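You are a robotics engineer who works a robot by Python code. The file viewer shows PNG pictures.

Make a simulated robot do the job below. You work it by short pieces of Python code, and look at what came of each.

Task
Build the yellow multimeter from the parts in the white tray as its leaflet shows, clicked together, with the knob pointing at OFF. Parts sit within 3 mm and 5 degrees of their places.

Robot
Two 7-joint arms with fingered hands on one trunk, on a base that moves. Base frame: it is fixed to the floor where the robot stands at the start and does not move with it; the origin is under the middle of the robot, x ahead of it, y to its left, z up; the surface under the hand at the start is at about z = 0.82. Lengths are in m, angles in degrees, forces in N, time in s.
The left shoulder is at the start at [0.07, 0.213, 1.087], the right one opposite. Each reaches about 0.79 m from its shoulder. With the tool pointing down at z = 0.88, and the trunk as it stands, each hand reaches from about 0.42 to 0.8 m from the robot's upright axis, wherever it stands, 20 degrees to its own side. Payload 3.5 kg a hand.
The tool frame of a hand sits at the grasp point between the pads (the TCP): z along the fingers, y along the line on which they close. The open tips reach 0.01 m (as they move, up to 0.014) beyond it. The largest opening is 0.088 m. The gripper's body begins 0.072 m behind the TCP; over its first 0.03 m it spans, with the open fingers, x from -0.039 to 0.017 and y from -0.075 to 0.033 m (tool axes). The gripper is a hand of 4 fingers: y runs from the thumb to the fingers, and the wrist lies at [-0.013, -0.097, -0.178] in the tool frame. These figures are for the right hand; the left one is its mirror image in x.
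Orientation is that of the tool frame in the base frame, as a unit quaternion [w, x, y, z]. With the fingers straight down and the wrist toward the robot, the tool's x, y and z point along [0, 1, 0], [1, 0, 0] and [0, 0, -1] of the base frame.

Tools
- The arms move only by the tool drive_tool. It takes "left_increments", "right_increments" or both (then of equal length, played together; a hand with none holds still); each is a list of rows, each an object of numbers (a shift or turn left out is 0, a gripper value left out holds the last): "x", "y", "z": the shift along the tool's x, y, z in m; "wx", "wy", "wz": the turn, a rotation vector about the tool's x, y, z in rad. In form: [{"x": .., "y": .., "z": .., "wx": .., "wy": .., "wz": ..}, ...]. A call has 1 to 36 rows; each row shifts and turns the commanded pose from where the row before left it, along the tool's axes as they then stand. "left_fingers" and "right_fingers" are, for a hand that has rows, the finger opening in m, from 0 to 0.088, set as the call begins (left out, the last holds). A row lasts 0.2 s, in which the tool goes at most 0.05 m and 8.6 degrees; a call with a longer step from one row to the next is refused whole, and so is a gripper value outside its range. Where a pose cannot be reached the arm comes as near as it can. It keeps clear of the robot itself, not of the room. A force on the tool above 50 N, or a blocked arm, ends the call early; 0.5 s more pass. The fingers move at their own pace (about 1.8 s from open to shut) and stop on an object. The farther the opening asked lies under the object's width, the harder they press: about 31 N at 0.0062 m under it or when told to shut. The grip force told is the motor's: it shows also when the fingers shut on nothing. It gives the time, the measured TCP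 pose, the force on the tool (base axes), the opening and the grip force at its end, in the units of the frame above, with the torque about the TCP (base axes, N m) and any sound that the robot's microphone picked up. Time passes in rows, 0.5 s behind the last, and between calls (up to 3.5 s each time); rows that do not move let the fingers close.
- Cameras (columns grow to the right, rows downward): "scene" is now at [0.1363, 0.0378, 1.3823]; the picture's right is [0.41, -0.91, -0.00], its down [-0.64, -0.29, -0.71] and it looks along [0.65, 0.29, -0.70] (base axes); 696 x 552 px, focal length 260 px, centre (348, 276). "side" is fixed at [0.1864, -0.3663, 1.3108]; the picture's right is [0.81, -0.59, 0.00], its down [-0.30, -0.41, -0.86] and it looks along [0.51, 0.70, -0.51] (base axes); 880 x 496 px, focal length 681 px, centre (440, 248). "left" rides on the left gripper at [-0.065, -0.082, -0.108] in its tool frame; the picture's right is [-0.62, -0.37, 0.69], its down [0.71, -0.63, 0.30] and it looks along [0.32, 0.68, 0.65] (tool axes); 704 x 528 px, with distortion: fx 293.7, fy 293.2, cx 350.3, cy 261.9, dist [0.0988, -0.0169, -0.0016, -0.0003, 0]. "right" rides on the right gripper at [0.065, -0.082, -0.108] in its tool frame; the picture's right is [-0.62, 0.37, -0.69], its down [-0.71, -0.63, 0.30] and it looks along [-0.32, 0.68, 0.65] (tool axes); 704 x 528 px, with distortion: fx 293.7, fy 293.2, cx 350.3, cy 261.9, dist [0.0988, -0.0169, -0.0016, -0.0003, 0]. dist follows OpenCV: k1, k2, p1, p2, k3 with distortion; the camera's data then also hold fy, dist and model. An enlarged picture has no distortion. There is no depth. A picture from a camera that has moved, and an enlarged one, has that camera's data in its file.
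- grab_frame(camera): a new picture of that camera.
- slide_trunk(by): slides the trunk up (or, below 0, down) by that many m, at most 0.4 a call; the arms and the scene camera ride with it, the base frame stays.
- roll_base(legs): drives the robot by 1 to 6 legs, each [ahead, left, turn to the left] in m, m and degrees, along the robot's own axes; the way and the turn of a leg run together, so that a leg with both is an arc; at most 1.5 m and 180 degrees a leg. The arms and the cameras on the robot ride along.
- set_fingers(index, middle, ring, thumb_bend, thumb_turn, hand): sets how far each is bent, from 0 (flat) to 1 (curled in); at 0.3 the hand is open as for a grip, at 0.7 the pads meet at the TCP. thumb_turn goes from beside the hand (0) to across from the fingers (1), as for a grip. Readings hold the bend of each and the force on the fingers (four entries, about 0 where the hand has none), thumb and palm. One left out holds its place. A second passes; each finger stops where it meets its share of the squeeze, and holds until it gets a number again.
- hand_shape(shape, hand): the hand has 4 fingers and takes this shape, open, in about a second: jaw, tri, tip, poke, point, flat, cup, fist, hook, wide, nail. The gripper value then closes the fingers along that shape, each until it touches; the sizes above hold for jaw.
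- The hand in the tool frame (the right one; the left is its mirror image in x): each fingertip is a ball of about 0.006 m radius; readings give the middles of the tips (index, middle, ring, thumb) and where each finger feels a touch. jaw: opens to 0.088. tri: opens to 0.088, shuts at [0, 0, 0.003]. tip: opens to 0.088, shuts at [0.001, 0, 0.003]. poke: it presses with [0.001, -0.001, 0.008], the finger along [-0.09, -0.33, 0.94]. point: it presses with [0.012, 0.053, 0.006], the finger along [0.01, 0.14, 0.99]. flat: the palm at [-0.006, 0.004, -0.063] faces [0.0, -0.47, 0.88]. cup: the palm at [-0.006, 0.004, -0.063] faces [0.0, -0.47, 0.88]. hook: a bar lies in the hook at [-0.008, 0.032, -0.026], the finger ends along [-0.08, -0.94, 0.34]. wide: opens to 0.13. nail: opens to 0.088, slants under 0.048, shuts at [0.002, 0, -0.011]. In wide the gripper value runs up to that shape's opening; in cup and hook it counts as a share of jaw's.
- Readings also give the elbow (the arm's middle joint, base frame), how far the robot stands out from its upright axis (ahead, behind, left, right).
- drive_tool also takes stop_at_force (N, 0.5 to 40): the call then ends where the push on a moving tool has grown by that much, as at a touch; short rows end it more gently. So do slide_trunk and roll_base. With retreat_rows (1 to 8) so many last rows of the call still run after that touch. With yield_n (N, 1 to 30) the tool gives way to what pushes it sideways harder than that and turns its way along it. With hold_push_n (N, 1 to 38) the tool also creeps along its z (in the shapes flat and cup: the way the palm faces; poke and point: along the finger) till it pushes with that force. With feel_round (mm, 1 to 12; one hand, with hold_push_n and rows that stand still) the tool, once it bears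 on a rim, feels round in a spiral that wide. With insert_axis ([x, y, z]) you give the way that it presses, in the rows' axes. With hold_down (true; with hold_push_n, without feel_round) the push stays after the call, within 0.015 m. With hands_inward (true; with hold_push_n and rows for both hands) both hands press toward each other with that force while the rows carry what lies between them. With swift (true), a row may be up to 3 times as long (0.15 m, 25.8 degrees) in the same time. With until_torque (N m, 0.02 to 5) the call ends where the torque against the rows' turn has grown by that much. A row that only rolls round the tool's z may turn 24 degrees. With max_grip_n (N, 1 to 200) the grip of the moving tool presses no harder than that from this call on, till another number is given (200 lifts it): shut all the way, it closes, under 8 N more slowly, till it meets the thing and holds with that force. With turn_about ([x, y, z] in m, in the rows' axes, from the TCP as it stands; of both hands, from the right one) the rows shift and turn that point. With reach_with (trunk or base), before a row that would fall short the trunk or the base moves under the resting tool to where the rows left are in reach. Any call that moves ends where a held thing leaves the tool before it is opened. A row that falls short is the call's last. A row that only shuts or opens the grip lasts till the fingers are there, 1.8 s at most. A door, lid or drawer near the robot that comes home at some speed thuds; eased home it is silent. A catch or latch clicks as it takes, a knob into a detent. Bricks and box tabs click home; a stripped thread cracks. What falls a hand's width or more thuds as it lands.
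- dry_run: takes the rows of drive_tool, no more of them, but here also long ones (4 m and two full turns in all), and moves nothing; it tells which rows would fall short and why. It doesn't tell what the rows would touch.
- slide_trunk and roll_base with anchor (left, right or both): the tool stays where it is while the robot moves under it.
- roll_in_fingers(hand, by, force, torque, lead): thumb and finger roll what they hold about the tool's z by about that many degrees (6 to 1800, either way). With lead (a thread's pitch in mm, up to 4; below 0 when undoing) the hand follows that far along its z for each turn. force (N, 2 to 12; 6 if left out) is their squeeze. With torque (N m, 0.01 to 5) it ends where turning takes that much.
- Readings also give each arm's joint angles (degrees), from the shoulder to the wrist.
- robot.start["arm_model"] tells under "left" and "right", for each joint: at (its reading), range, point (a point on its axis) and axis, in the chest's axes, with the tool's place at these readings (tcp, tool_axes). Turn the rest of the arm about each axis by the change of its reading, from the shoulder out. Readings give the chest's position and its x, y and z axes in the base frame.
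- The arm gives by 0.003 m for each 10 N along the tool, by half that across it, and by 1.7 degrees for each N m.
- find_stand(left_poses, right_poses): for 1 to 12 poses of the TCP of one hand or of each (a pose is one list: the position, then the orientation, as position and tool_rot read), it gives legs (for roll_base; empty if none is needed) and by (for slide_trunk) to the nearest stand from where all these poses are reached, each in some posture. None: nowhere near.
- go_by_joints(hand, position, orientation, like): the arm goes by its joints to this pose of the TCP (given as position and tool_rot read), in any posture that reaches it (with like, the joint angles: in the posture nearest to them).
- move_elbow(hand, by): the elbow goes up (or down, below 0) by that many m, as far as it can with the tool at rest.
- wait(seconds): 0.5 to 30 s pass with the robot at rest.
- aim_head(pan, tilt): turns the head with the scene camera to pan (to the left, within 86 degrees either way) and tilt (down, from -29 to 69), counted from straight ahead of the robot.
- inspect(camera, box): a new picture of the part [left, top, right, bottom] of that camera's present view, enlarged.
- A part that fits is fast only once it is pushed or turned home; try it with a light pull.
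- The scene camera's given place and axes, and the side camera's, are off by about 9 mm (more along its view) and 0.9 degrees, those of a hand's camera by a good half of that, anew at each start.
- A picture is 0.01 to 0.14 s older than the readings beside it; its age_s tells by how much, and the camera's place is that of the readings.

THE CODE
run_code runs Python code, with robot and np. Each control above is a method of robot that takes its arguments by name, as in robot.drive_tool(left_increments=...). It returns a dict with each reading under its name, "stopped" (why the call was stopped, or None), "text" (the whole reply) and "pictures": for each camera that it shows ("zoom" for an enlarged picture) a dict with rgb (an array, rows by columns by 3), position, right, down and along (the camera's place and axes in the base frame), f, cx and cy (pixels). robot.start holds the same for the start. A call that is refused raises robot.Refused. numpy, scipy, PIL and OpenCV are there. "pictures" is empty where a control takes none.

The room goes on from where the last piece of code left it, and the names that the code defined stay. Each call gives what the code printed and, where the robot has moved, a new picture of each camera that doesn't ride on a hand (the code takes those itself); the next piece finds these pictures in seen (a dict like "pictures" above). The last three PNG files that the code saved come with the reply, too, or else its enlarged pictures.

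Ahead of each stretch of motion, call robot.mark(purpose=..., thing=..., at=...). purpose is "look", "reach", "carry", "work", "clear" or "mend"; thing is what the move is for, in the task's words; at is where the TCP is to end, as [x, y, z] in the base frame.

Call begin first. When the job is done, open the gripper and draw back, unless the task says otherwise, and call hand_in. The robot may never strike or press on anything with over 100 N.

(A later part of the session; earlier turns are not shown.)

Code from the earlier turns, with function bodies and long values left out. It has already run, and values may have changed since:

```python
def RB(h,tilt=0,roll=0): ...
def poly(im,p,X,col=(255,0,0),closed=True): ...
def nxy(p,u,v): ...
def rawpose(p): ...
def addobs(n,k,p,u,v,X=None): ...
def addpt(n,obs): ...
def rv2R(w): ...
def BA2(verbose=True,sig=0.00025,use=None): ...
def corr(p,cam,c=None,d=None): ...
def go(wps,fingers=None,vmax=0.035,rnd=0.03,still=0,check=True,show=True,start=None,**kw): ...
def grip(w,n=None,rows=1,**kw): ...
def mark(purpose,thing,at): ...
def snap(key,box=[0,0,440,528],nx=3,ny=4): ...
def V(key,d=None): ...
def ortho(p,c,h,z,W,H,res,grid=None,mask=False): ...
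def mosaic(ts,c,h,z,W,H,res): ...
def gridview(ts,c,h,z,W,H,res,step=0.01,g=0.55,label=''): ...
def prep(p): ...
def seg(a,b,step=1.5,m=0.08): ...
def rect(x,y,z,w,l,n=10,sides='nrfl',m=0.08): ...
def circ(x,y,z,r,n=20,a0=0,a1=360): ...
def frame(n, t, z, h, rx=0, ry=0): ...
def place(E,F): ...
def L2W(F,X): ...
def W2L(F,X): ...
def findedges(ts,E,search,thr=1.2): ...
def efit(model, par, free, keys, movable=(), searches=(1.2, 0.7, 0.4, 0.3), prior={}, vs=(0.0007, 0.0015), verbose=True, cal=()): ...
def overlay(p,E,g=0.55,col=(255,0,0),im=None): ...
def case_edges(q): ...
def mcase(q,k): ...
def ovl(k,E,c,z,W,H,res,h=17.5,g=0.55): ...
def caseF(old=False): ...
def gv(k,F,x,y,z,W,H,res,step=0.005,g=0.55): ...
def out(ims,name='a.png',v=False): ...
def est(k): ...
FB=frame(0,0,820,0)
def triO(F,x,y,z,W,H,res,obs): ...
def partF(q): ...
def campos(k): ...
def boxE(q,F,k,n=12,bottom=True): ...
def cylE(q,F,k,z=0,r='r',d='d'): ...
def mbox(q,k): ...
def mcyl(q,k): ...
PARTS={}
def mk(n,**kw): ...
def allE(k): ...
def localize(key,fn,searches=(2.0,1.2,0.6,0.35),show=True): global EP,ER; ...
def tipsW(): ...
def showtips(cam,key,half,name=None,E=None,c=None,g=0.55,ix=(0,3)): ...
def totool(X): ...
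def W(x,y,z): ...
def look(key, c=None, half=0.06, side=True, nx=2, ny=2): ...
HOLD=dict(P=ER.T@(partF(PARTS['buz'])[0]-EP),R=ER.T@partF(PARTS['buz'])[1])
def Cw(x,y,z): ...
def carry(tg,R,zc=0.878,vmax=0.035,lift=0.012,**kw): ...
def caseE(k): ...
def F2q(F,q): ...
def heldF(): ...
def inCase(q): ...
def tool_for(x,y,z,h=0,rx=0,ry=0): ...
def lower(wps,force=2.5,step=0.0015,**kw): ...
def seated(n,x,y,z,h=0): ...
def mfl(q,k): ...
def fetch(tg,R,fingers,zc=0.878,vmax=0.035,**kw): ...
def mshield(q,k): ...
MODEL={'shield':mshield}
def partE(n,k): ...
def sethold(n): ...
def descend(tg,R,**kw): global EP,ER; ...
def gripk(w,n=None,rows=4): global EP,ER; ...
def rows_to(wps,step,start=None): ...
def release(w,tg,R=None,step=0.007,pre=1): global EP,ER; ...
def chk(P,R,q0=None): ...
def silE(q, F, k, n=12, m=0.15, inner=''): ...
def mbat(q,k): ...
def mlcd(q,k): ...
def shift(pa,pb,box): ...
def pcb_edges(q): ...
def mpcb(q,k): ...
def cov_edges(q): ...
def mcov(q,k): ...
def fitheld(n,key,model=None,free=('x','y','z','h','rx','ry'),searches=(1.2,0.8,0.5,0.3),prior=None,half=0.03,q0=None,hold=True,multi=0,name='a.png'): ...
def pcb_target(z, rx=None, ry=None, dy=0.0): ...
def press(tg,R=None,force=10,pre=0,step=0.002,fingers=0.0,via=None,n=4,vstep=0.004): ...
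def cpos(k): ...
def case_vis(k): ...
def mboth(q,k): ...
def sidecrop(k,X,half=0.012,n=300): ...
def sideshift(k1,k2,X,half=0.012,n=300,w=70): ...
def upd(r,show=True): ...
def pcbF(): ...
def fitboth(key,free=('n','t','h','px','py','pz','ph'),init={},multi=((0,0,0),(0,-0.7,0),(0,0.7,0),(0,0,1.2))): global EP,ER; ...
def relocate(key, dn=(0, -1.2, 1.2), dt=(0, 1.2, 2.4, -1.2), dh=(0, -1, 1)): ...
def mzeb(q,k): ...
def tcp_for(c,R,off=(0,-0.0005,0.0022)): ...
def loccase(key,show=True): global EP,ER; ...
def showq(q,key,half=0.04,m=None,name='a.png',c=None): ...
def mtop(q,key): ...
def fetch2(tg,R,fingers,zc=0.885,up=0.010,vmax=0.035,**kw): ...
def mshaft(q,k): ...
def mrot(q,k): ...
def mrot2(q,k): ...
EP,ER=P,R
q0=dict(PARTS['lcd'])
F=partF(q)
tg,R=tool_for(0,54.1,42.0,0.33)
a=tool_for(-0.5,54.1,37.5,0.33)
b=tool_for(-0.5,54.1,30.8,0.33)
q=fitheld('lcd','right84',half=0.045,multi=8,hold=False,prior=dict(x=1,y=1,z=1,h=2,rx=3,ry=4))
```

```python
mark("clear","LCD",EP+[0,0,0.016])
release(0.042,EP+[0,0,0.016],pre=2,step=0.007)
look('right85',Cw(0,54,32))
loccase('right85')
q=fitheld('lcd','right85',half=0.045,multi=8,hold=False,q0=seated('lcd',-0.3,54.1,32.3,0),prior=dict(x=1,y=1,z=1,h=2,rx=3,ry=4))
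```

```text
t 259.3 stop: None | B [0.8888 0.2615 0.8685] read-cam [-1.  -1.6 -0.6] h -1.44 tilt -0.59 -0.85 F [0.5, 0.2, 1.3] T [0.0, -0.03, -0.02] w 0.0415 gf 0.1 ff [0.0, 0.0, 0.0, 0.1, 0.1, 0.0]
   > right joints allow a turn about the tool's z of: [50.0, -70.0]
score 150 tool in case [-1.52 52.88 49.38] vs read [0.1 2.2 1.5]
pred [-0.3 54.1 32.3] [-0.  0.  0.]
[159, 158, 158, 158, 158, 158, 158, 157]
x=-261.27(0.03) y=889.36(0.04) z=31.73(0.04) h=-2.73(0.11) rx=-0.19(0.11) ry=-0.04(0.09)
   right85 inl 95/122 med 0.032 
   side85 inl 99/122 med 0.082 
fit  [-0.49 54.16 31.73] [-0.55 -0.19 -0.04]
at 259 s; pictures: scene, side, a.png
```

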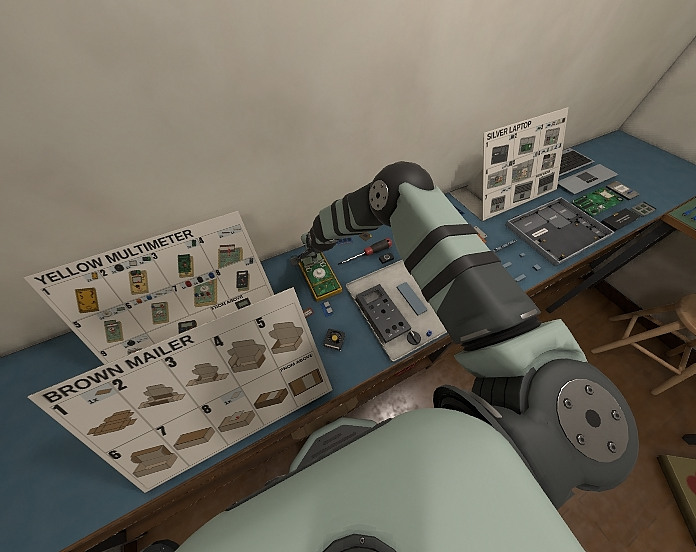

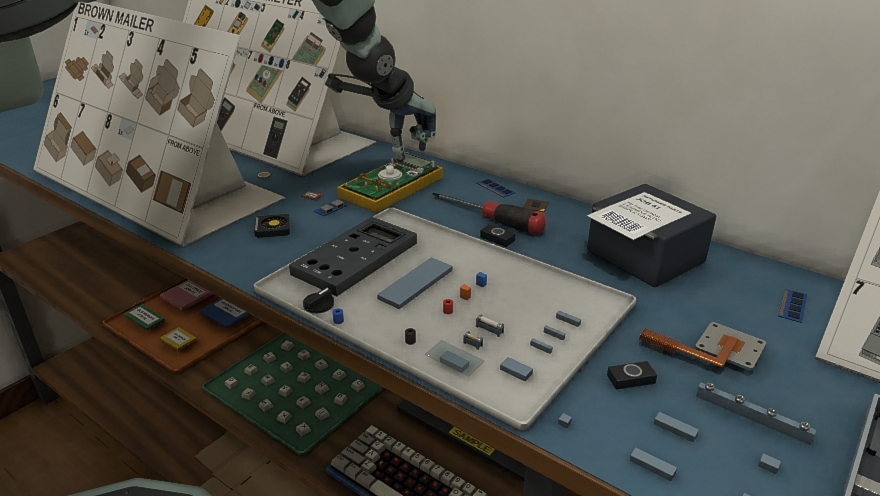

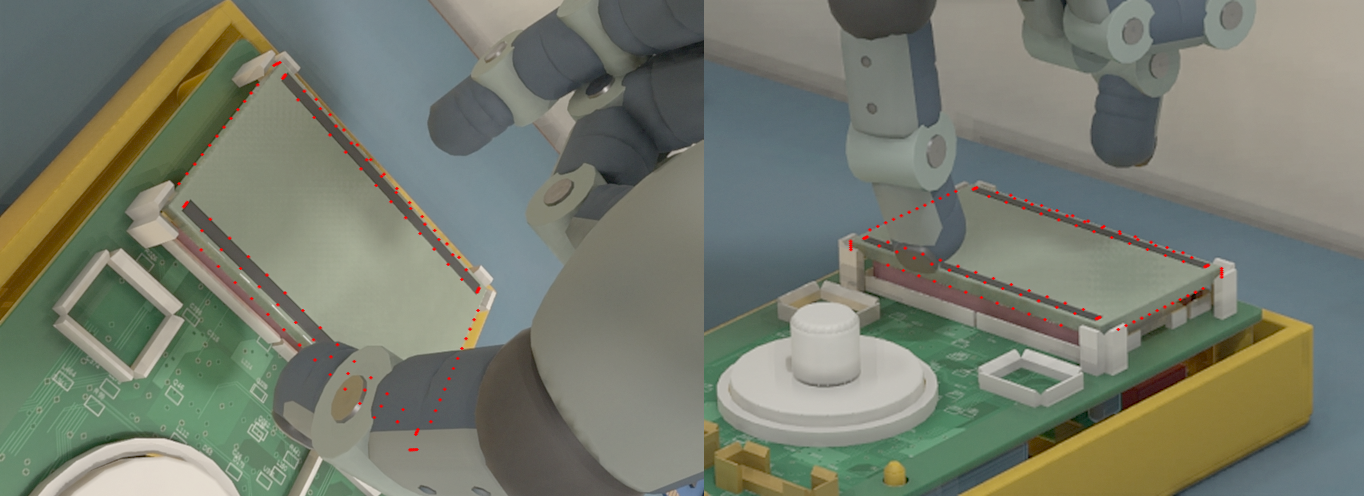

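```python
for rl in (-10,-15,-20): print(rl,chk(Cw(-24,24,36),RB(88,0,rl)),chk(Cw(24,24,36),RB(88,0,rl)),chk(W(17,680,18),RB(89.6,0,rl)))
print(PARTS['bblue'])
R=RB(89.6,0,-17)
mark("reach","blue button",tcp_for(W(17.3,679.5,14.5),R))
fetch2(tcp_for(W(17.3,679.5,33),R),R,0.024,up=0.005,zc=0.882)
look('right86',W(17,670,14))
localize('right86',lambda k: np.vstack([partE(n,k) for n in ['borange','jred','bblue','cov']]))
q=dict(PARTS['bblue']);q=efit(mbox,q,['x','y','z','h'],['right86','side86'],searches=(1.0,0.6,0.4));PARTS['bblue']=q
print([W2L(FB,t).round(1) for t in tipsW()])
showq(q,'right86',0.03)
```

```text
-10 (array([ 90.,  12.,  21.,  47., -23., -41., -91.]), np.float64(0.0), array([0.6 , 0.16, 1.2 ]), array([0.84, 0.19, 1.03])) (array([ 88.,  16.,  19.,  43., -28., -45., -90.]), np.float64(0.0), array([0.6 , 0.13, 1.19]), array([0.84, 0.14, 1.03])) (array([  95.,   49.,   -1.,   58.,  -46.,  -52., -111.]), np.float64(0.0), array([ 0.5 , -0.01,  1.22]), array([ 0.66, -0.11,  1.02]))
-15 (array([ 93.,  13.,  19.,  54., -24., -33., -95.]), np.float64(0.0), array([0.6 , 0.15, 1.21]), array([0.82, 0.19, 1.03])) (array([ 92.,  16.,  14.,  51., -31., -36., -93.]), np.float64(0.0), array([0.6 , 0.13, 1.21]), array([0.82, 0.14, 1.03])) (array([  97.,   50.,   -4.,   62.,  -47.,  -46., -116.]), np.float64(0.0), array([ 0.49, -0.01,  1.22]), array([ 0.65, -0.11,  1.01]))
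-20 (array([ 95.,  14.,  17.,  60., -25., -25., -99.]), np.float64(0.0), array([0.6 , 0.15, 1.23]), array([0.81, 0.19, 1.03])) (array([ 94.,  17.,  11.,  57., -32., -28., -97.]), np.float64(0.0), array([0.59, 0.13, 1.22]), array([0.81, 0.14, 1.03])) (array([  99.,   51.,   -5.,   65.,  -48.,  -42., -121.]), np.float64(0.0), array([ 0.49, -0.02,  1.23]), array([ 0.63, -0.11,  1.01]))
{'id': 'bblue', 'x': 17.343561765131565, 'y': 679.5874241481513, 'z': 19.3470134923092, 'h': -0.3595203379331757, 'w': 11.751663870428835, 'l': 8.917184275608154, 'd': 14.750638199838534}
t 263.9 stop: None | B [ 0.6819 -0.0205  0.8554] read-cam [-1.9  0.3 -1. ] h 89.90 tilt 0.29 -17.16 F [-0.5, -0.1, -0.3] T [0.01, 0.03, 0.01] w 0.0264 gf 0.1 ff [0.0, 0.0, 0.0, 0.1, 0.0, 0.0]
   > right joints allow a turn about the tool's z of: [360.0, -110.0]

   right86 inl 302/400 med 0.070 (array([-1.3,  0.3,  0.1]), array([-0.05, -0.13, -0.02]))
tool [ 20.03 680.86  35.55] h 89.87 tilt 0.37 -17.27 vs read [ 0.8 -0.1  1.1]
x=16.89(0.17) y=679.78(0.20) z=18.85(0.21) h=-0.29(0.78)
   right86 inl 69/72 med 0.062 
   side86 inl 60/72 med 0.137 
[array([  2. , 680.2,  32. ]), array([ 23.2, 675.4,  75.8]), array([ 26.3, 687.6,  85.6]), array([ 39.7, 681.5,  34.5])]
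at 264 s; pictures: scene, side, a.png
```

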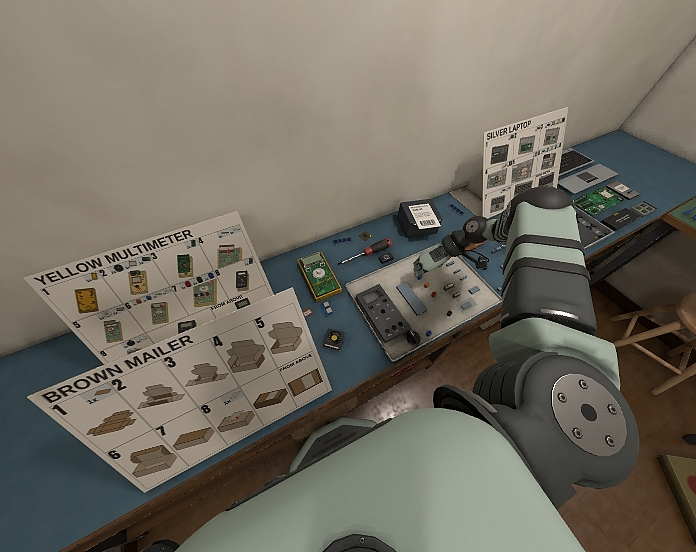

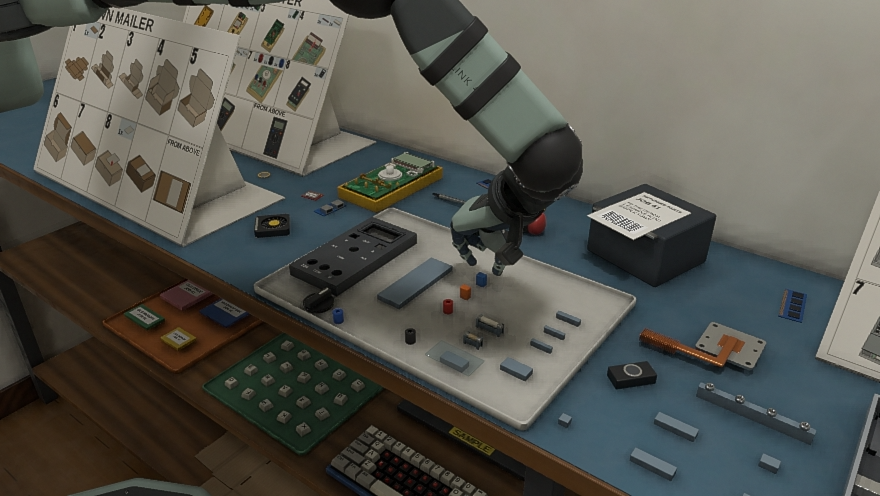

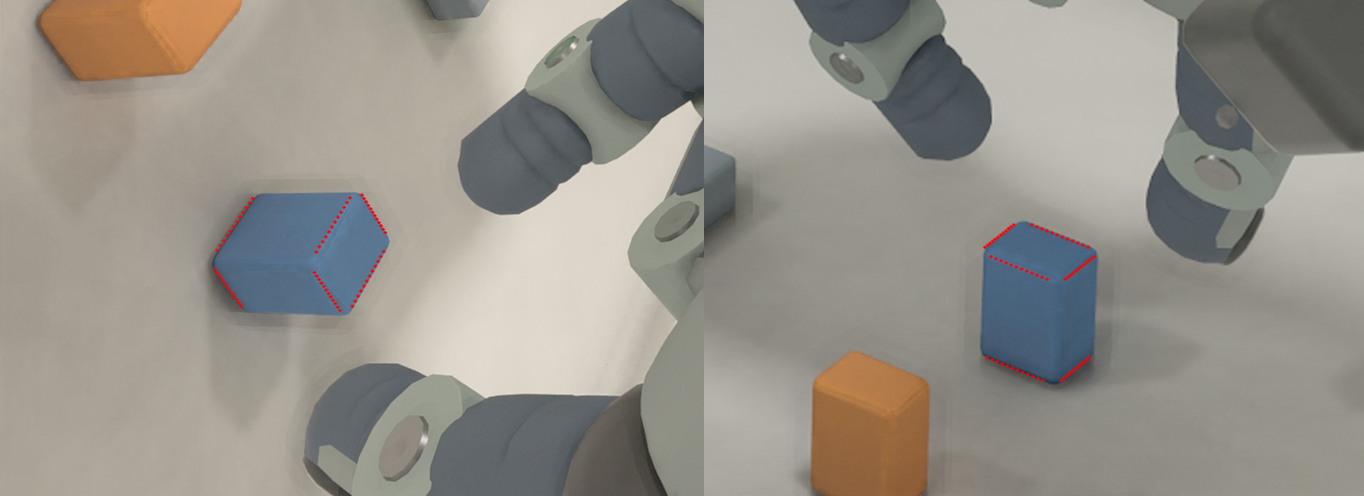

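```python
PARTS['bblue'].update(x=17.15,y=679.6,z=19.2)
mid=tipsW()[[0,3]].mean(0);tg=EP+W(18.0,679.7,15.6)-mid;R=RB(89.7,0,-17)
descend(tg,R,fingers=0.021)
look('right87',W(17,670,14))
localize('right87',lambda k: np.vstack([partE(n,k) for n in ['borange','jred','bblue','cov']]))
print([W2L(FB,t).round(1) for t in tipsW()])
showq(PARTS['bblue'],'right87',0.03)
```

```text
t 265.2 stop: None | B [ 0.6796 -0.0172  0.8379] read-cam [-0.1  0.4 -0.2] h 89.87 tilt -0.04 -16.63 F [-0.6, 0.2, 0.6] T [0.03, 0.01, 0.01] w 0.0219 gf 0.0 ff [0.1, 0.1, 0.0, 0.0, 0.0, 0.1]
   > right joints allow a turn about the tool's z of: [360.0, -110.0]

   right87 inl 303/400 med 0.061 (array([ 0.6,  0.2, -0.3]), array([ 0.  , -0.19,  0.03]))
tool [ 17.23 680.48  17.8 ] h 89.90 tilt 0.01 -16.81 vs read [ 1.  -0.1  0.1]
[array([  1.5, 681.3,  15.2]), array([ 20.6, 674.9,  57.3]), array([ 23.8, 687.6,  67.8]), array([ 34.1, 681.1,  16.2])]
at 265 s; pictures: scene, side, a.png
```

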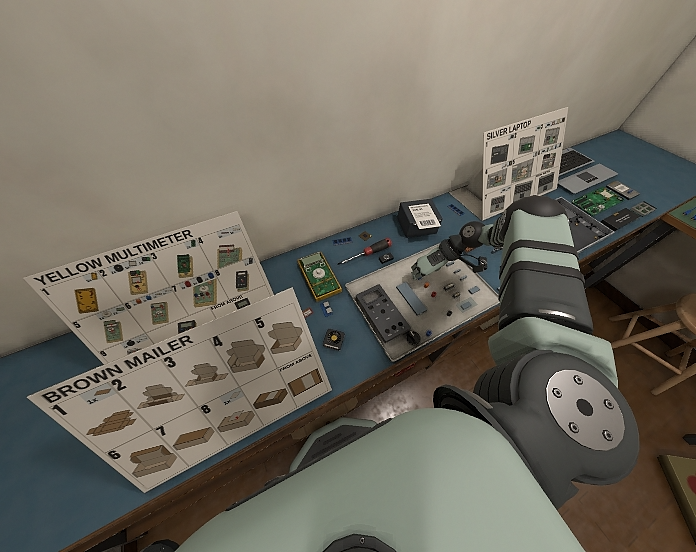

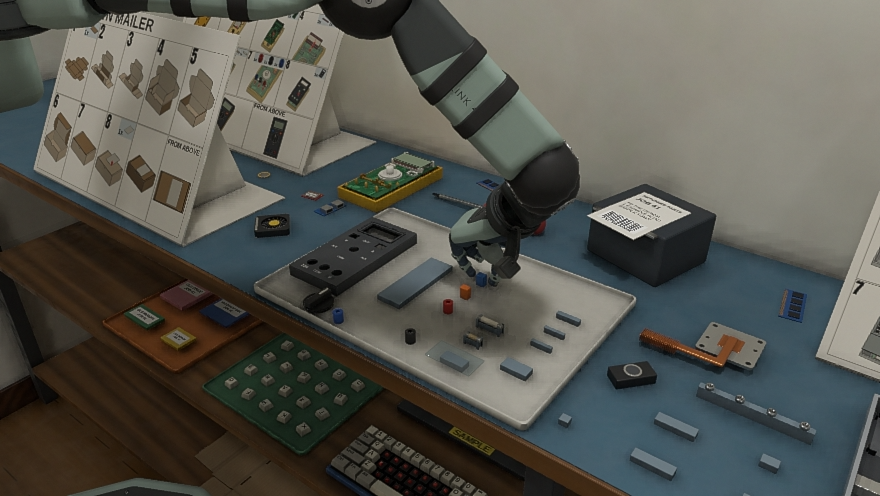

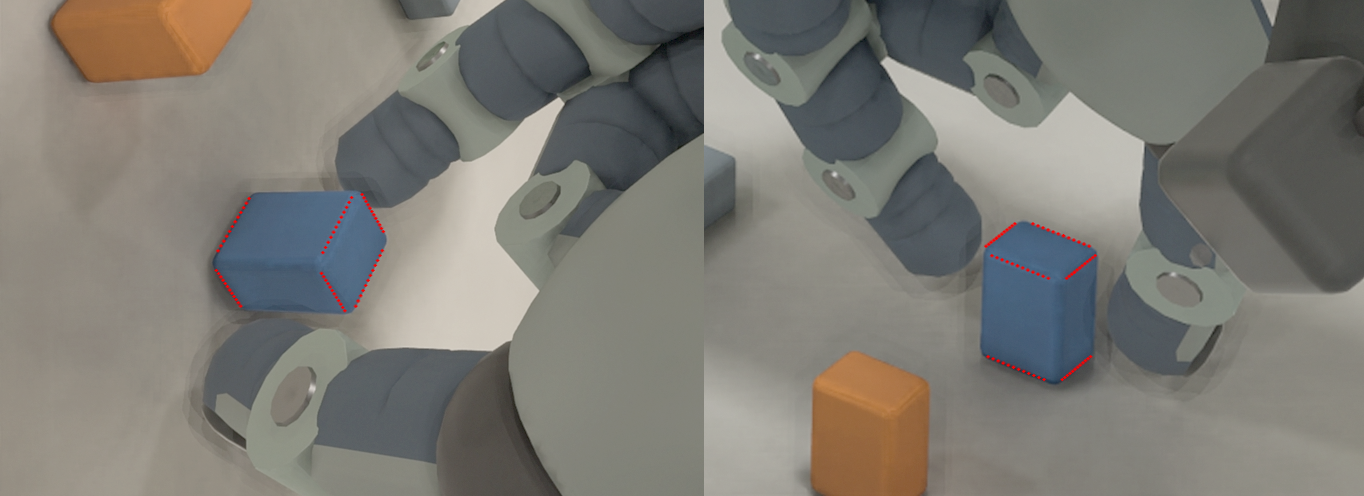

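```python
gripk(0.005,4,rows=5)
look('right88',W(17,670,14))
localize('right88',lambda k: np.vstack([partE(n,k) for n in ['borange','jred','cov']]))
sethold('bblue')
q=fitheld('bblue','right88',half=0.025,multi=12,prior=dict(x=1,y=1,z=1,h=4,rx=4,ry=4));print(q,HOLD)
F=partF(q);print('tips in part',[W2L(F,t).round(1) for t in tipsW()])
```

```text
t 267.1 stop: None | B [ 0.6793 -0.0173  0.8379] read-cam [-0.1  0.4 -0.2] h 89.85 tilt -0.03 -16.61 F [-0.4, -0.4, -0.8] T [0.01, 0.01, -0.03] w 0.0112 gf 4.6 ff [3.7, 0.1, 0.0, 0.0, 3.7, 0.0]
   > right joints allow a turn about the tool's z of: [360.0, -110.0]
tips [[0.0012, 0.0091, 0.0027], [-0.0083, -0.0039, -0.0463], [-0.0204, -0.006, -0.0516], [0.0003, -0.0122, 0.002]] {'right_touch': [[0.0012, 0.0047, 0.0037], None, None, [0.0, -0.007, 0.0023]]}

   right88 inl 241/328 med 0.053 (array([ 0.5,  0.3, -0.4]), array([ 0.01, -0.19,  0.03]))
tool [ 17.17 680.12  17.77] h 89.88 tilt 0.01 -16.79 vs read [ 0.9 -0.1  0.1]
hold [ 0.09  0.02 -1.52]
pred [ 285.71 -144.86   19.2 ] [1.89 0.   0.  ]
[91, 90, 88, 87, 87, 87, 87, 87, 87, 86, 86, 85]
x=17.61(0.22) y=678.37(0.26) z=20.30(0.23) h=0.57(0.85) rx=1.42(0.38) ry=-3.72(0.44)
   right88 inl 64/72 med 0.040 
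   side88 inl 57/72 med 0.121 
fit  [ 286.21 -146.07   20.3 ] [ 2.8   1.42 -3.72]
{'id': 'bblue', 'x': 17.60539252272082, 'y': 678.3748226362686, 'z': 20.3008101256717, 'h': 0.5703421535413201, 'w': 11.751663870428835, 'l': 8.917184275608154, 'd': 14.750638199838534, 'rx': 1.4194882577349575, 'ry': -3.720628489172428} {'P': array([ 0.0009, -0.0004, -0.0029]), 'R': array([[-0.0295, -0.9641, -0.2638],
       [-0.9978,  0.0129,  0.0644],
       [-0.0587,  0.2651, -0.9624]])}
tips in part [array([-9.9,  1.4, -4.9]), array([ 6.3, -2.6, 44. ]), array([ 9. ,  7.6, 52.1]), array([11.5,  1.8, -5.3])]
at 267 s; pictures: scene, side, a.png
```

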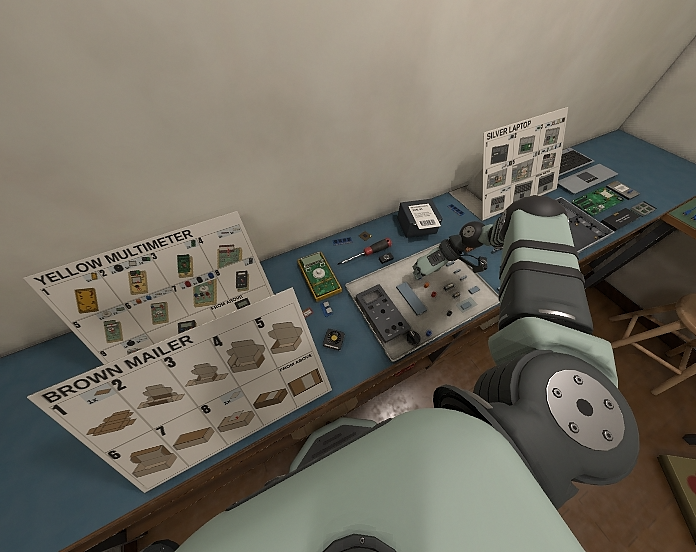

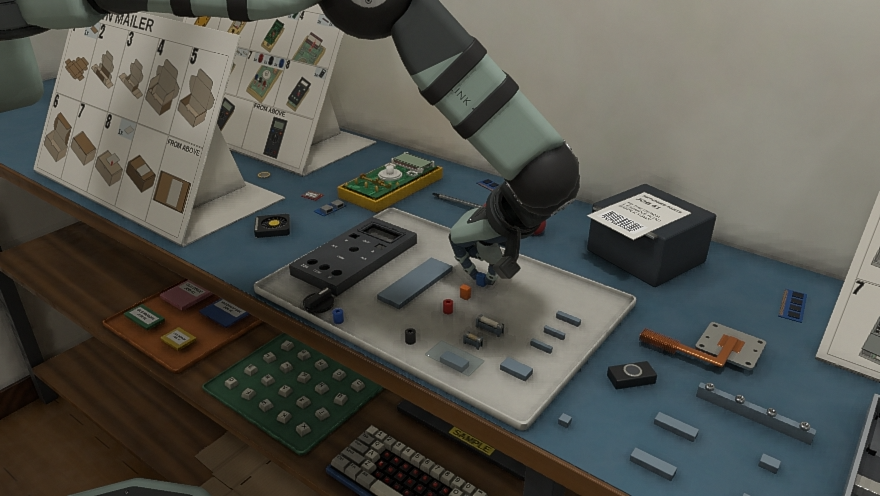

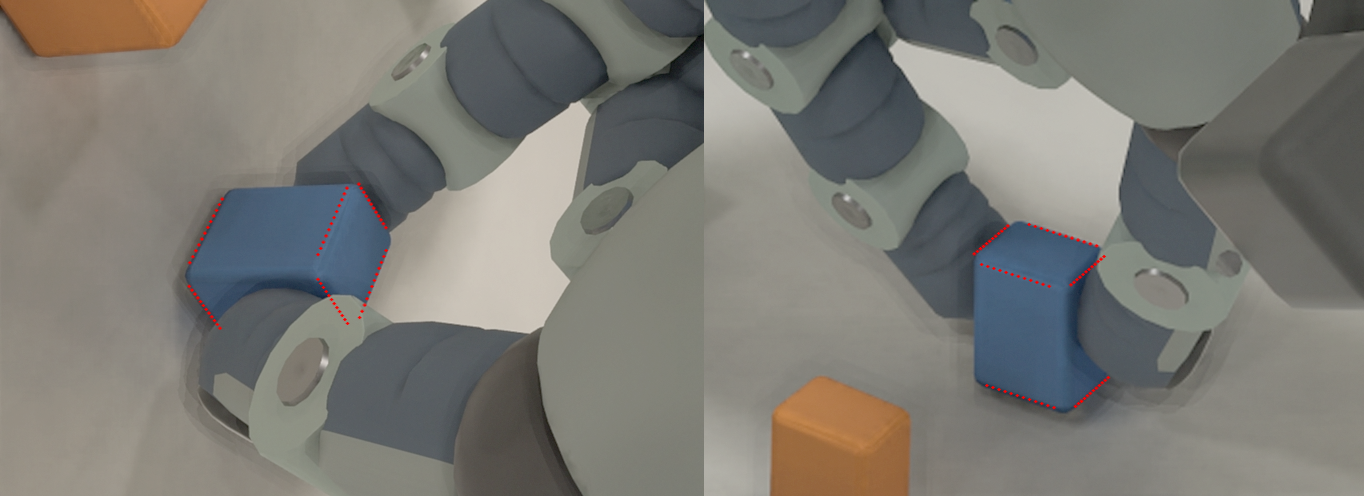

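```python
def msil(q,k): F=partF(q);return place(silE(q,F,k,10),F)
q=dict(PARTS['borange']);q.update(w=12,l=9.2,d=15.6,rho=1.0,id='bo2')
q=efit(msil,q,['x','y','z','h','w','l','d','rho'],['right72','side72','right74','right86','right67'],searches=(0.6,0.4,0.25));print(q)
```

```text
x=17.12(0.02) y=643.55(0.02) z=20.26(0.08) h=-0.44(0.29) w=11.87(0.07) l=8.89(0.05) d=16.63(0.15) rho=1.27(0.14)
   right72 inl 50/50 med 0.017 
   side72 inl 47/50 med 0.060 
   right74 inl 50/50 med 0.025 
   right86 inl 50/50 med 0.063 
   right67 inl 50/50 med 0.035 
{'id': 'bo2', 'x': 17.119913721691265, 'y': 643.5516752298768, 'z': 20.255054569341468, 'h': -0.4406451428933093, 'w': 11.868180959943908, 'l': 8.890926944214984, 'd': 16.629401496348542, 'rho': 1.2703804743206901}
at 267 s; pictures: none, as the robot has not moved
```

```python
PARTS['borange']=dict(q);MODEL['borange']=msil;MODEL['bblue']=msil
qb=dict(q);qb.update(id='bb2',x=17.5,y=679.0,z=20.9,h=0.5,rx=1,ry=-3.5);PARTS['bblue']=qb
localize('right88',lambda k: np.vstack([partE(n,k) for n in ['borange','jred','cov']]))
q=fitheld('bblue','right88',half=0.025,multi=10,q0=qb,prior=dict(x=1,y=1,z=1,h=4,rx=4,ry=4),name='b.png');print(HOLD)
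tg,R=tool_for(-24.1,23.95,49.0,0.33)
mark("carry","blue button",tool_for(-24.1,23.95,39.6,0.33)[0])
carry(tg,R,zc=0.888)
look('right89',Cw(-24,24,32))
loccase('right89')
q=fitheld('bblue','right89',half=0.03,multi=8,prior=dict(x=1,y=1,z=1,h=3,rx=3,ry=3));print(HOLD['P'])
```

```text
right88 inl 222/306 med 0.045 (array([ 0.5,  0.2, -0.3]), array([-0.01, -0.19,  0.02]))
tool [ 17.29 680.05  17.86] h 89.87 tilt 0.03 -16.78 vs read [ 0.9 -0.2  0.2]
pred [ 286.08 -145.45   20.9 ] [ 2.71  1.   -3.5 ]
[74, 74, 73, 73, 73, 73, 73, 73, 73, 73]
x=17.30(0.28) y=679.33(0.33) z=20.37(0.23) h=2.84(1.26) rx=1.30(0.79) ry=-0.76(0.79)
   right88 inl 40/50 med 0.015 
   side88 inl 41/50 med 0.039 
fit  [ 285.87 -145.13   20.37] [ 5.03  1.3  -0.76]
{'P': array([-0.    , -0.    , -0.0026]), 'R': array([[-0.0531, -0.9624, -0.2662],
       [-0.9986,  0.0519,  0.0115],
       [ 0.0027,  0.2665, -0.9638]])}
t 271.1 stop: None | B [0.8619 0.2854 0.8687] read-cam [-1.9  1.5 -0.3] h 84.92 tilt -0.48 -15.46 F [-0.6, 0.6, 0.9] T [0.0, -0.01, 0.03] w 0.0112 gf 3.6 ff [3.6, 0.0, 0.0, 0.0, 3.6, 0.1]
   > right joints allow a turn about the tool's z of: [160.0, -40.0]
score 241 tool in case [-25.03  25.29  47.5 ] vs read [ 1.  -0.2 -0.9]
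pred [-25.03  24.62  50.02] [ 0.22  0.09 -0.2 ]
[64, 63, 63, 63, 63, 62, 61, 61]
x=-286.27(0.25) y=860.09(0.27) z=50.61(0.17) h=-0.70(1.36) rx=1.26(0.79) ry=-0.05(0.87)
   right89 inl 39/50 med 0.026 
   side89 inl 37/50 med 0.060 
fit  [-24.36  23.95  50.61] [ 1.48  1.26 -0.05]
[ 0.0004 -0.0007 -0.0034]
at 271 s; pictures: scene, side, b.png, a.png
```

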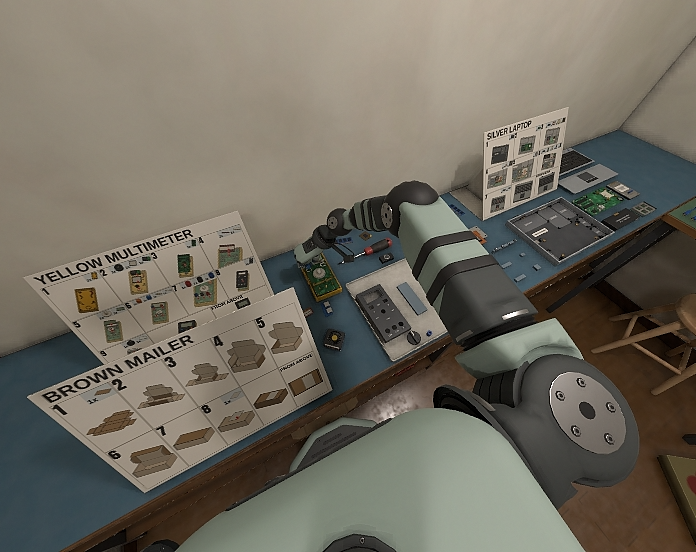

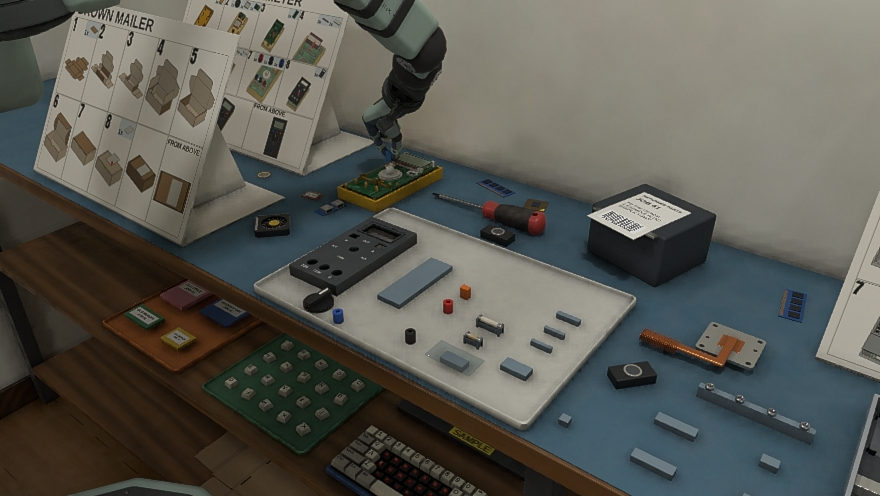

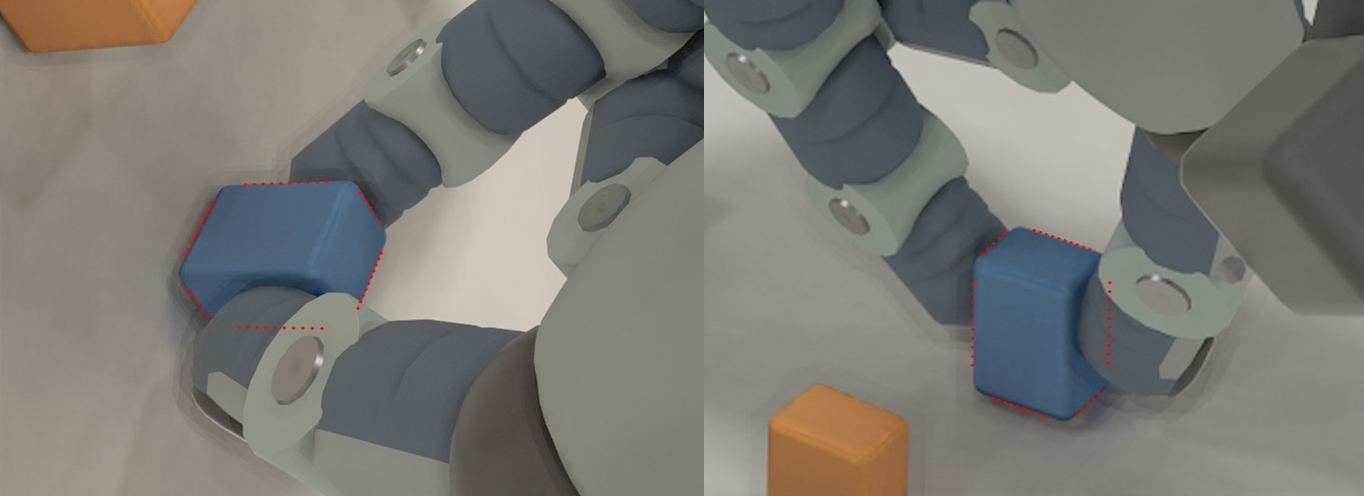

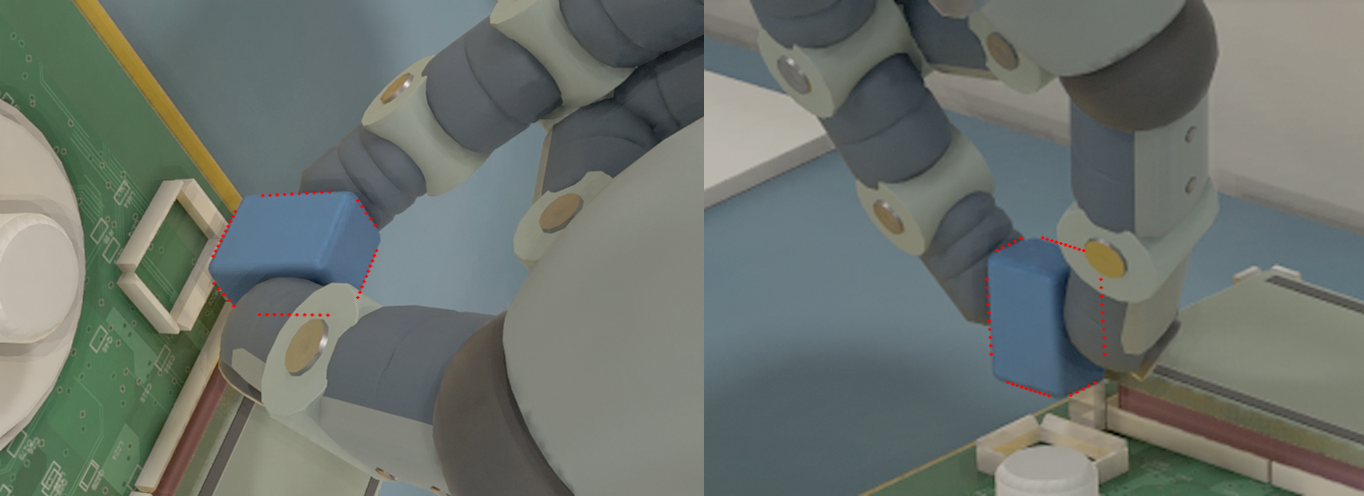

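```python
HOLD['P']=np.array([0.00015,-0.00025,-0.0029])
a=tool_for(-24.3,23.9,46.5,0.8,0.5,0);b=tool_for(-24.3,23.9,38.0,0.8,0.5,0)
r=lower([a,b],force=2.0,step=0.0015)
look('right90',Cw(-24,24,32))
loccase('right90')
def msiltop(q,k):
    E=msil(q,k);F=partF(q);z=(E[:,:3]-F[0])@F[1][:,2];return E[z>-0.012]
q=fitheld('bblue','right90',model=msiltop,half=0.03,multi=8,hold=False,prior=dict(x=1,y=1,z=1,h=3,rx=3,ry=3))
```

```text
t 274.1 stop: stopped in row 11 (right hand): the force on the tool changed by as much as was asked; the commanded pose now lies on the row's line, as far along as the tool got | B [0.8604 0.2862 0.8567] read-cam [-1.5  0.7  0.2] h 84.54 tilt -0.76 -14.99 F [0.1, -1.8, 2.1] T [0.01, 0.01, -0.02] w 0.0081 gf 4.5 ff [3.2, 0.1, 0.0, 0.1, 4.1, 0.0]
   > right joints allow a turn about the tool's z of: [160.0, -30.0]
   > heard: snap
   > stopped in row 11 (right hand): the force on the tool changed by as much as was asked; the commanded pose now lies on the row's line, as far along as the tool got
score 251 tool in case [-24.18  24.32  36.56] vs read [ 1.6 -0.7 -0.3]
pred [-23.95  23.41  39.32] [0.92 0.76 0.22]
[40, 40, 40, 40, 39, 39, 39, 39]
x=-286.15(0.29) y=860.30(0.37) z=39.38(0.28) h=-2.53(1.73) rx=-1.14(1.59) ry=-0.34(1.38)
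   right90 inl 25/31 med 0.027 
   side90 inl 23/31 med 0.090 
fit  [-24.25  24.17  39.38] [-0.35 -1.14 -0.34]
at 274 s; pictures: scene, side, a.png
```

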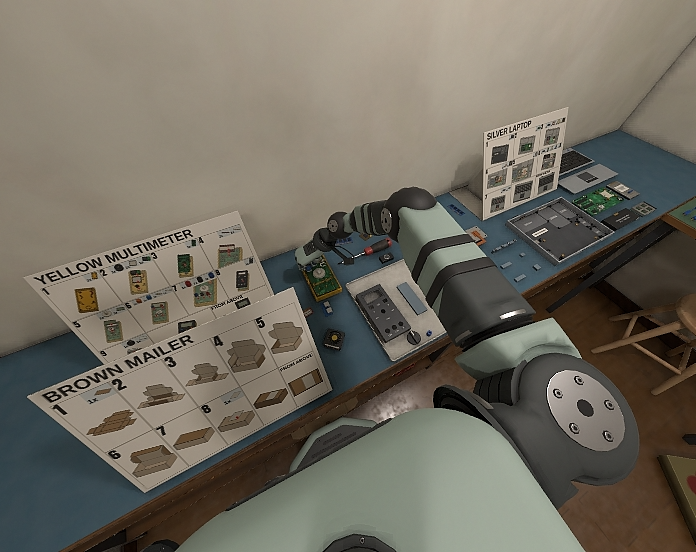

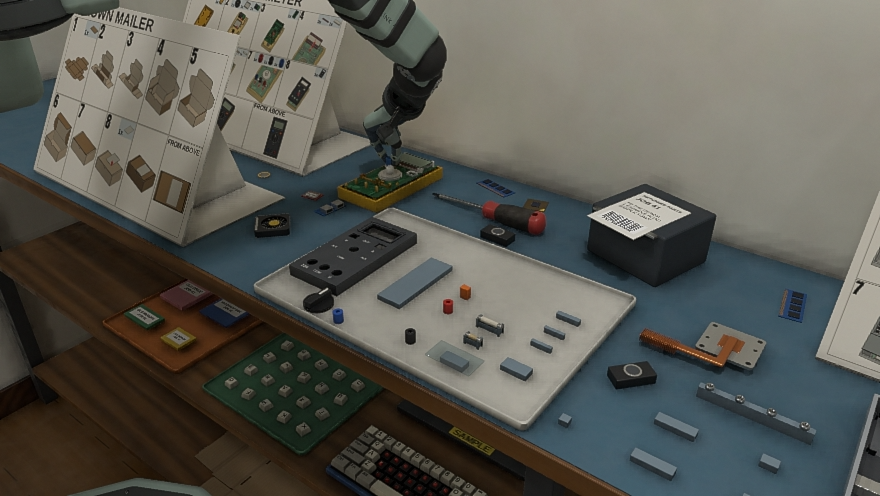

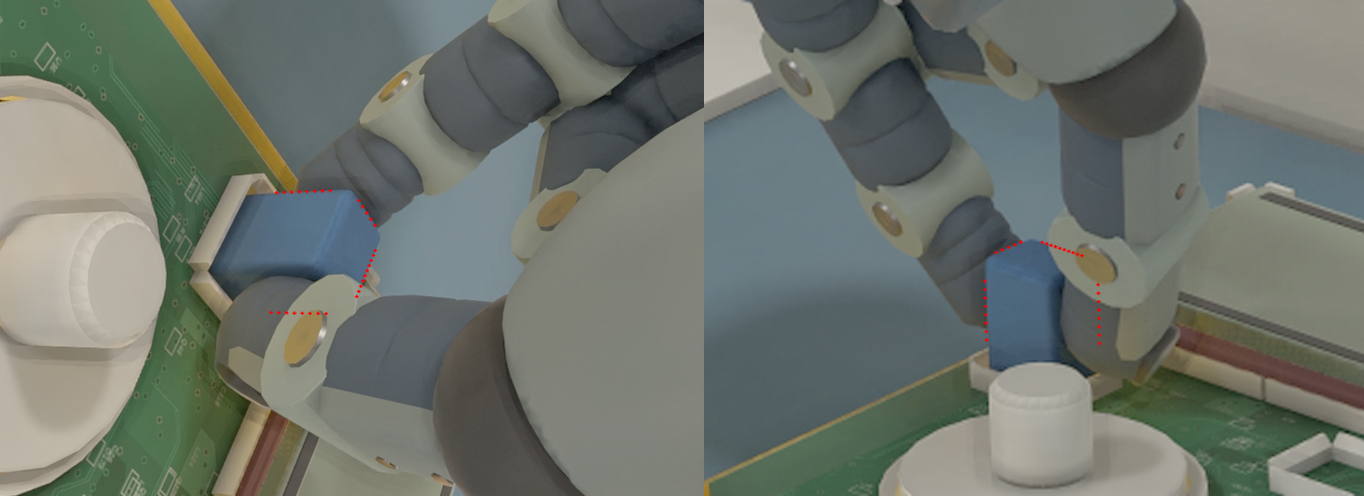

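```python
def relfetch(w,tg,R,up=0.016,zc=0.885,pre=2,vmax=0.035,thing='',nxt='',at=None):
    mark("clear",thing,EP+[0,0,up])
    release(w,EP+[0,0,up],pre=pre,step=0.010)
    mark("reach",nxt,tg if at is None else at)
    return fetch2(tg,R,w,up=0.004,zc=zc,vmax=vmax)
R=RB(89.6,0,-17)
relfetch(0.021,tcp_for(W(16.0,643.3,33),R),R,thing="blue button",nxt="orange button",at=tcp_for(W(17.1,643.5,15.6),R))
look('right91',W(17,640,14))
localize('right91',lambda k: np.vstack([partE(n,k) for n in ['borange','jred','jblack','cov']]))
print([W2L(FB,t).round(1) for t in tipsW()])
showq(PARTS['borange'],'right91',0.03)
```

```text
t 276.4 stop: None | B [0.8611 0.2854 0.8726] read-cam [-1.7  0.4  0.7] h 84.47 tilt -0.80 -15.04 F [1.2, 0.0, 0.6] T [0.0, -0.02, -0.04] w 0.0205 gf 0.1 ff [0.0, 0.1, 0.0, 0.0, 0.0, 0.0]
   > right joints allow a turn about the tool's z of: [160.0, -40.0]
t 280.3 stop: None | B [ 0.6423 -0.0148  0.8567] read-cam [-1.1 -0.2 -0.3] h 89.48 tilt -0.04 -16.77 F [0.0, 0.3, -0.1] T [-0.02, 0.0, -0.05] w 0.0205 gf 0.0 ff [0.1, 0.0, 0.0, 0.0, 0.1, 0.1]
   > right joints allow a turn about the tool's z of: [140.0, -100.0]

   right91 inl 328/362 med 0.068 (array([ 0.5, -0.6, -1.1]), array([-0.  , -0.18,  0.03]))
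tool [ 15.5  642.85  35.85] h 89.52 tilt 0.01 -16.95 vs read [ 1.8 -0.4 -0.6]
[array([ -1.7, 644.1,  32.7]), array([ 17.9, 638.1,  76.4]), array([ 21.3, 649.7,  86.7]), array([ 32.7, 643.8,  33. ])]
at 280 s; pictures: scene, side, a.png
```

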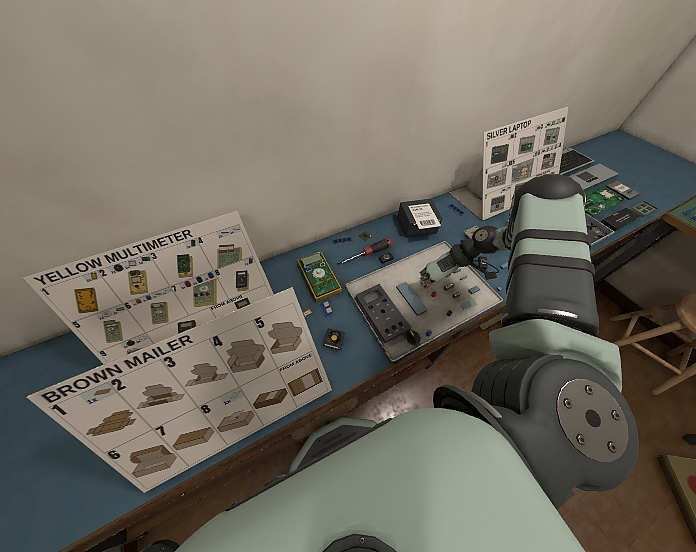

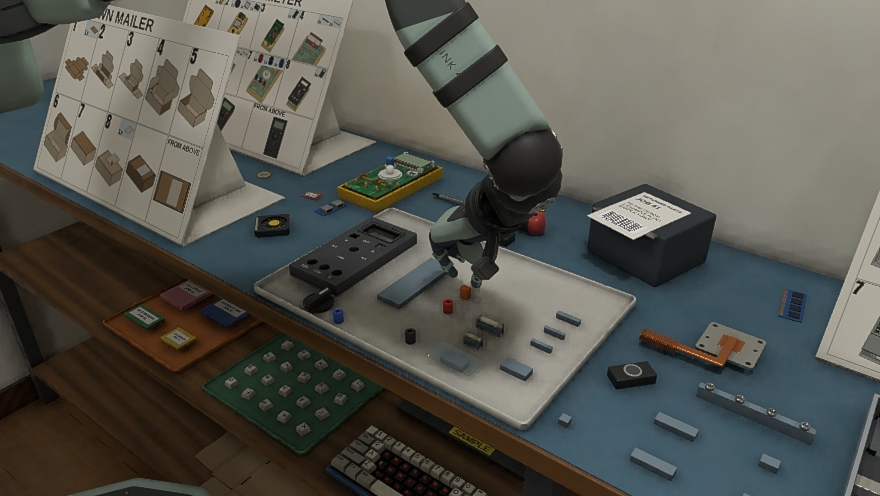

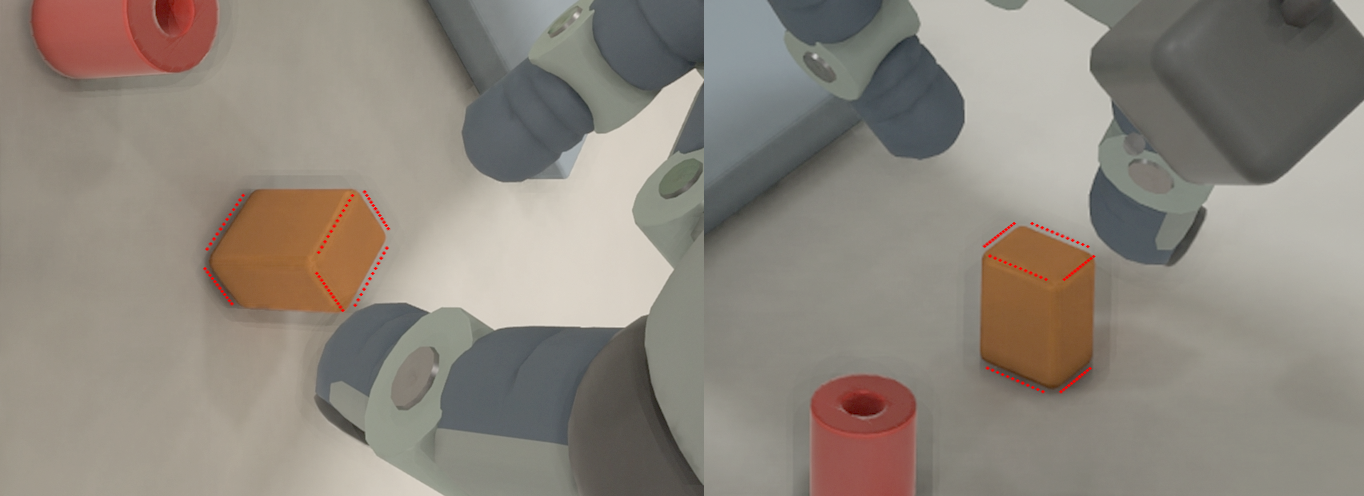

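```python
MODEL['bo2']=msil;MODEL['bb2']=msil
mid=tipsW()[[0,3]].mean(0);tg=EP+W(17.0,643.5,15.8)-mid;R=RB(89.6,0,-17)
descend(tg,R)
look('right92',W(17,640,14))
localize('right92',lambda k: np.vstack([partE(n,k) for n in ['borange','jred','jblack','cov']]))
m=W2L(FB,tipsW()[[0,3]].mean(0));print(m)
assert abs(m[0]-17.1)<2 and abs(m[1]-643.5)<2 and 13<m[2]<17.5
gripk(0.005,4,rows=5)
look('right93',W(17,640,14))
localize('right93',lambda k: np.vstack([partE(n,k) for n in ['jred','jblack','cov']]))
sethold('borange')
q=fitheld('borange','right93',half=0.025,multi=10,prior=dict(x=1,y=1,z=1,h=4,rx=4,ry=4));print(q,HOLD)
```

```text
t 281.6 stop: None | B [ 0.6419 -0.016   0.8394] read-cam [-0.7  0.1  0.4] h 89.45 tilt 0.02 -16.76 F [0.1, -0.4, 0.7] T [0.0, -0.01, -0.03] w 0.0205 gf 0.1 ff [0.1, 0.1, 0.0, 0.0, 0.0, 0.0]
   > right joints allow a turn about the tool's z of: [140.0, -100.0]

   right92 inl 301/362 med 0.073 (array([ 0.8, -0.3, -0.6]), array([ 0.03, -0.13,  0.05]))
tool [ 16.53 642.73  18.98] h 89.50 tilt 0.02 -16.90 vs read [ 1.7 -0.3 -0.8]
[ 16.5422 643.7928  16.0064]
t 283.2 stop: None | B [ 0.6403 -0.0166  0.8378] read-cam [0.5 1.1 0.8] h 89.44 tilt -0.03 -16.78 F [-0.2, -0.3, -0.4] T [-0.01, 0.0, -0.05] w 0.0109 gf 3.8 ff [3.3, 0.0, 0.0, 0.0, 3.3, 0.1]
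   > right joints allow a turn about the tool's z of: [140.0, -100.0]
tips [[0.0013, 0.0108, 0.0031], [-0.0073, -0.0031, -0.0467], [-0.0209, -0.0049, -0.0522], [0.0001, -0.0102, 0.0011]] {'right_touch': [[0.0012, 0.0074, 0.0025], None, None, [0.0001, -0.0049, 0.0031]]}

   right93 inl 264/312 med 0.064 (array([1.5, 0.5, 1. ]), array([ 0.02, -0.15,  0.07]))
tool [ 16.5  641.97  19.02] h 89.51 tilt -0.01 -16.93 vs read [ 1.  -0.5  0.4]
hold [-1.88 -0.61 -0.72]
pred [ 287.05 -180.88   20.26] [1.74 0.   0.  ]
[69, 69, 68, 68, 44, 41, 40, 35, 29, 26]
x=14.15(0.32) y=643.04(0.37) z=21.06(0.27) h=2.79(1.55) rx=1.88(0.88) ry=-4.65(0.92)
   right93 inl 41/50 med 0.040 
   side93 inl 42/50 med 0.036 
fit  [ 284.1  -181.51   21.06] [ 5.04  1.88 -4.65]
{'id': 'bo2', 'x': 14.147811372475708, 'y': 643.0411534796573, 'z': 21.06079072756318, 'h': 2.786673163201397, 'w': 11.868180959943908, 'l': 8.890926944214984, 'd': 16.629401496348542, 'rho': 1.2703804743206901, 'rx': 1.8827902694895817, 'ry': -4.648229898078242} {'P': array([-0.0016,  0.0024, -0.0017]), 'R': array([[-0.0768, -0.9641, -0.2543],
       [-0.9952,  0.0584,  0.0791],
       [-0.0614,  0.2591, -0.9639]])}
at 283 s; pictures: scene, side, a.png
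```

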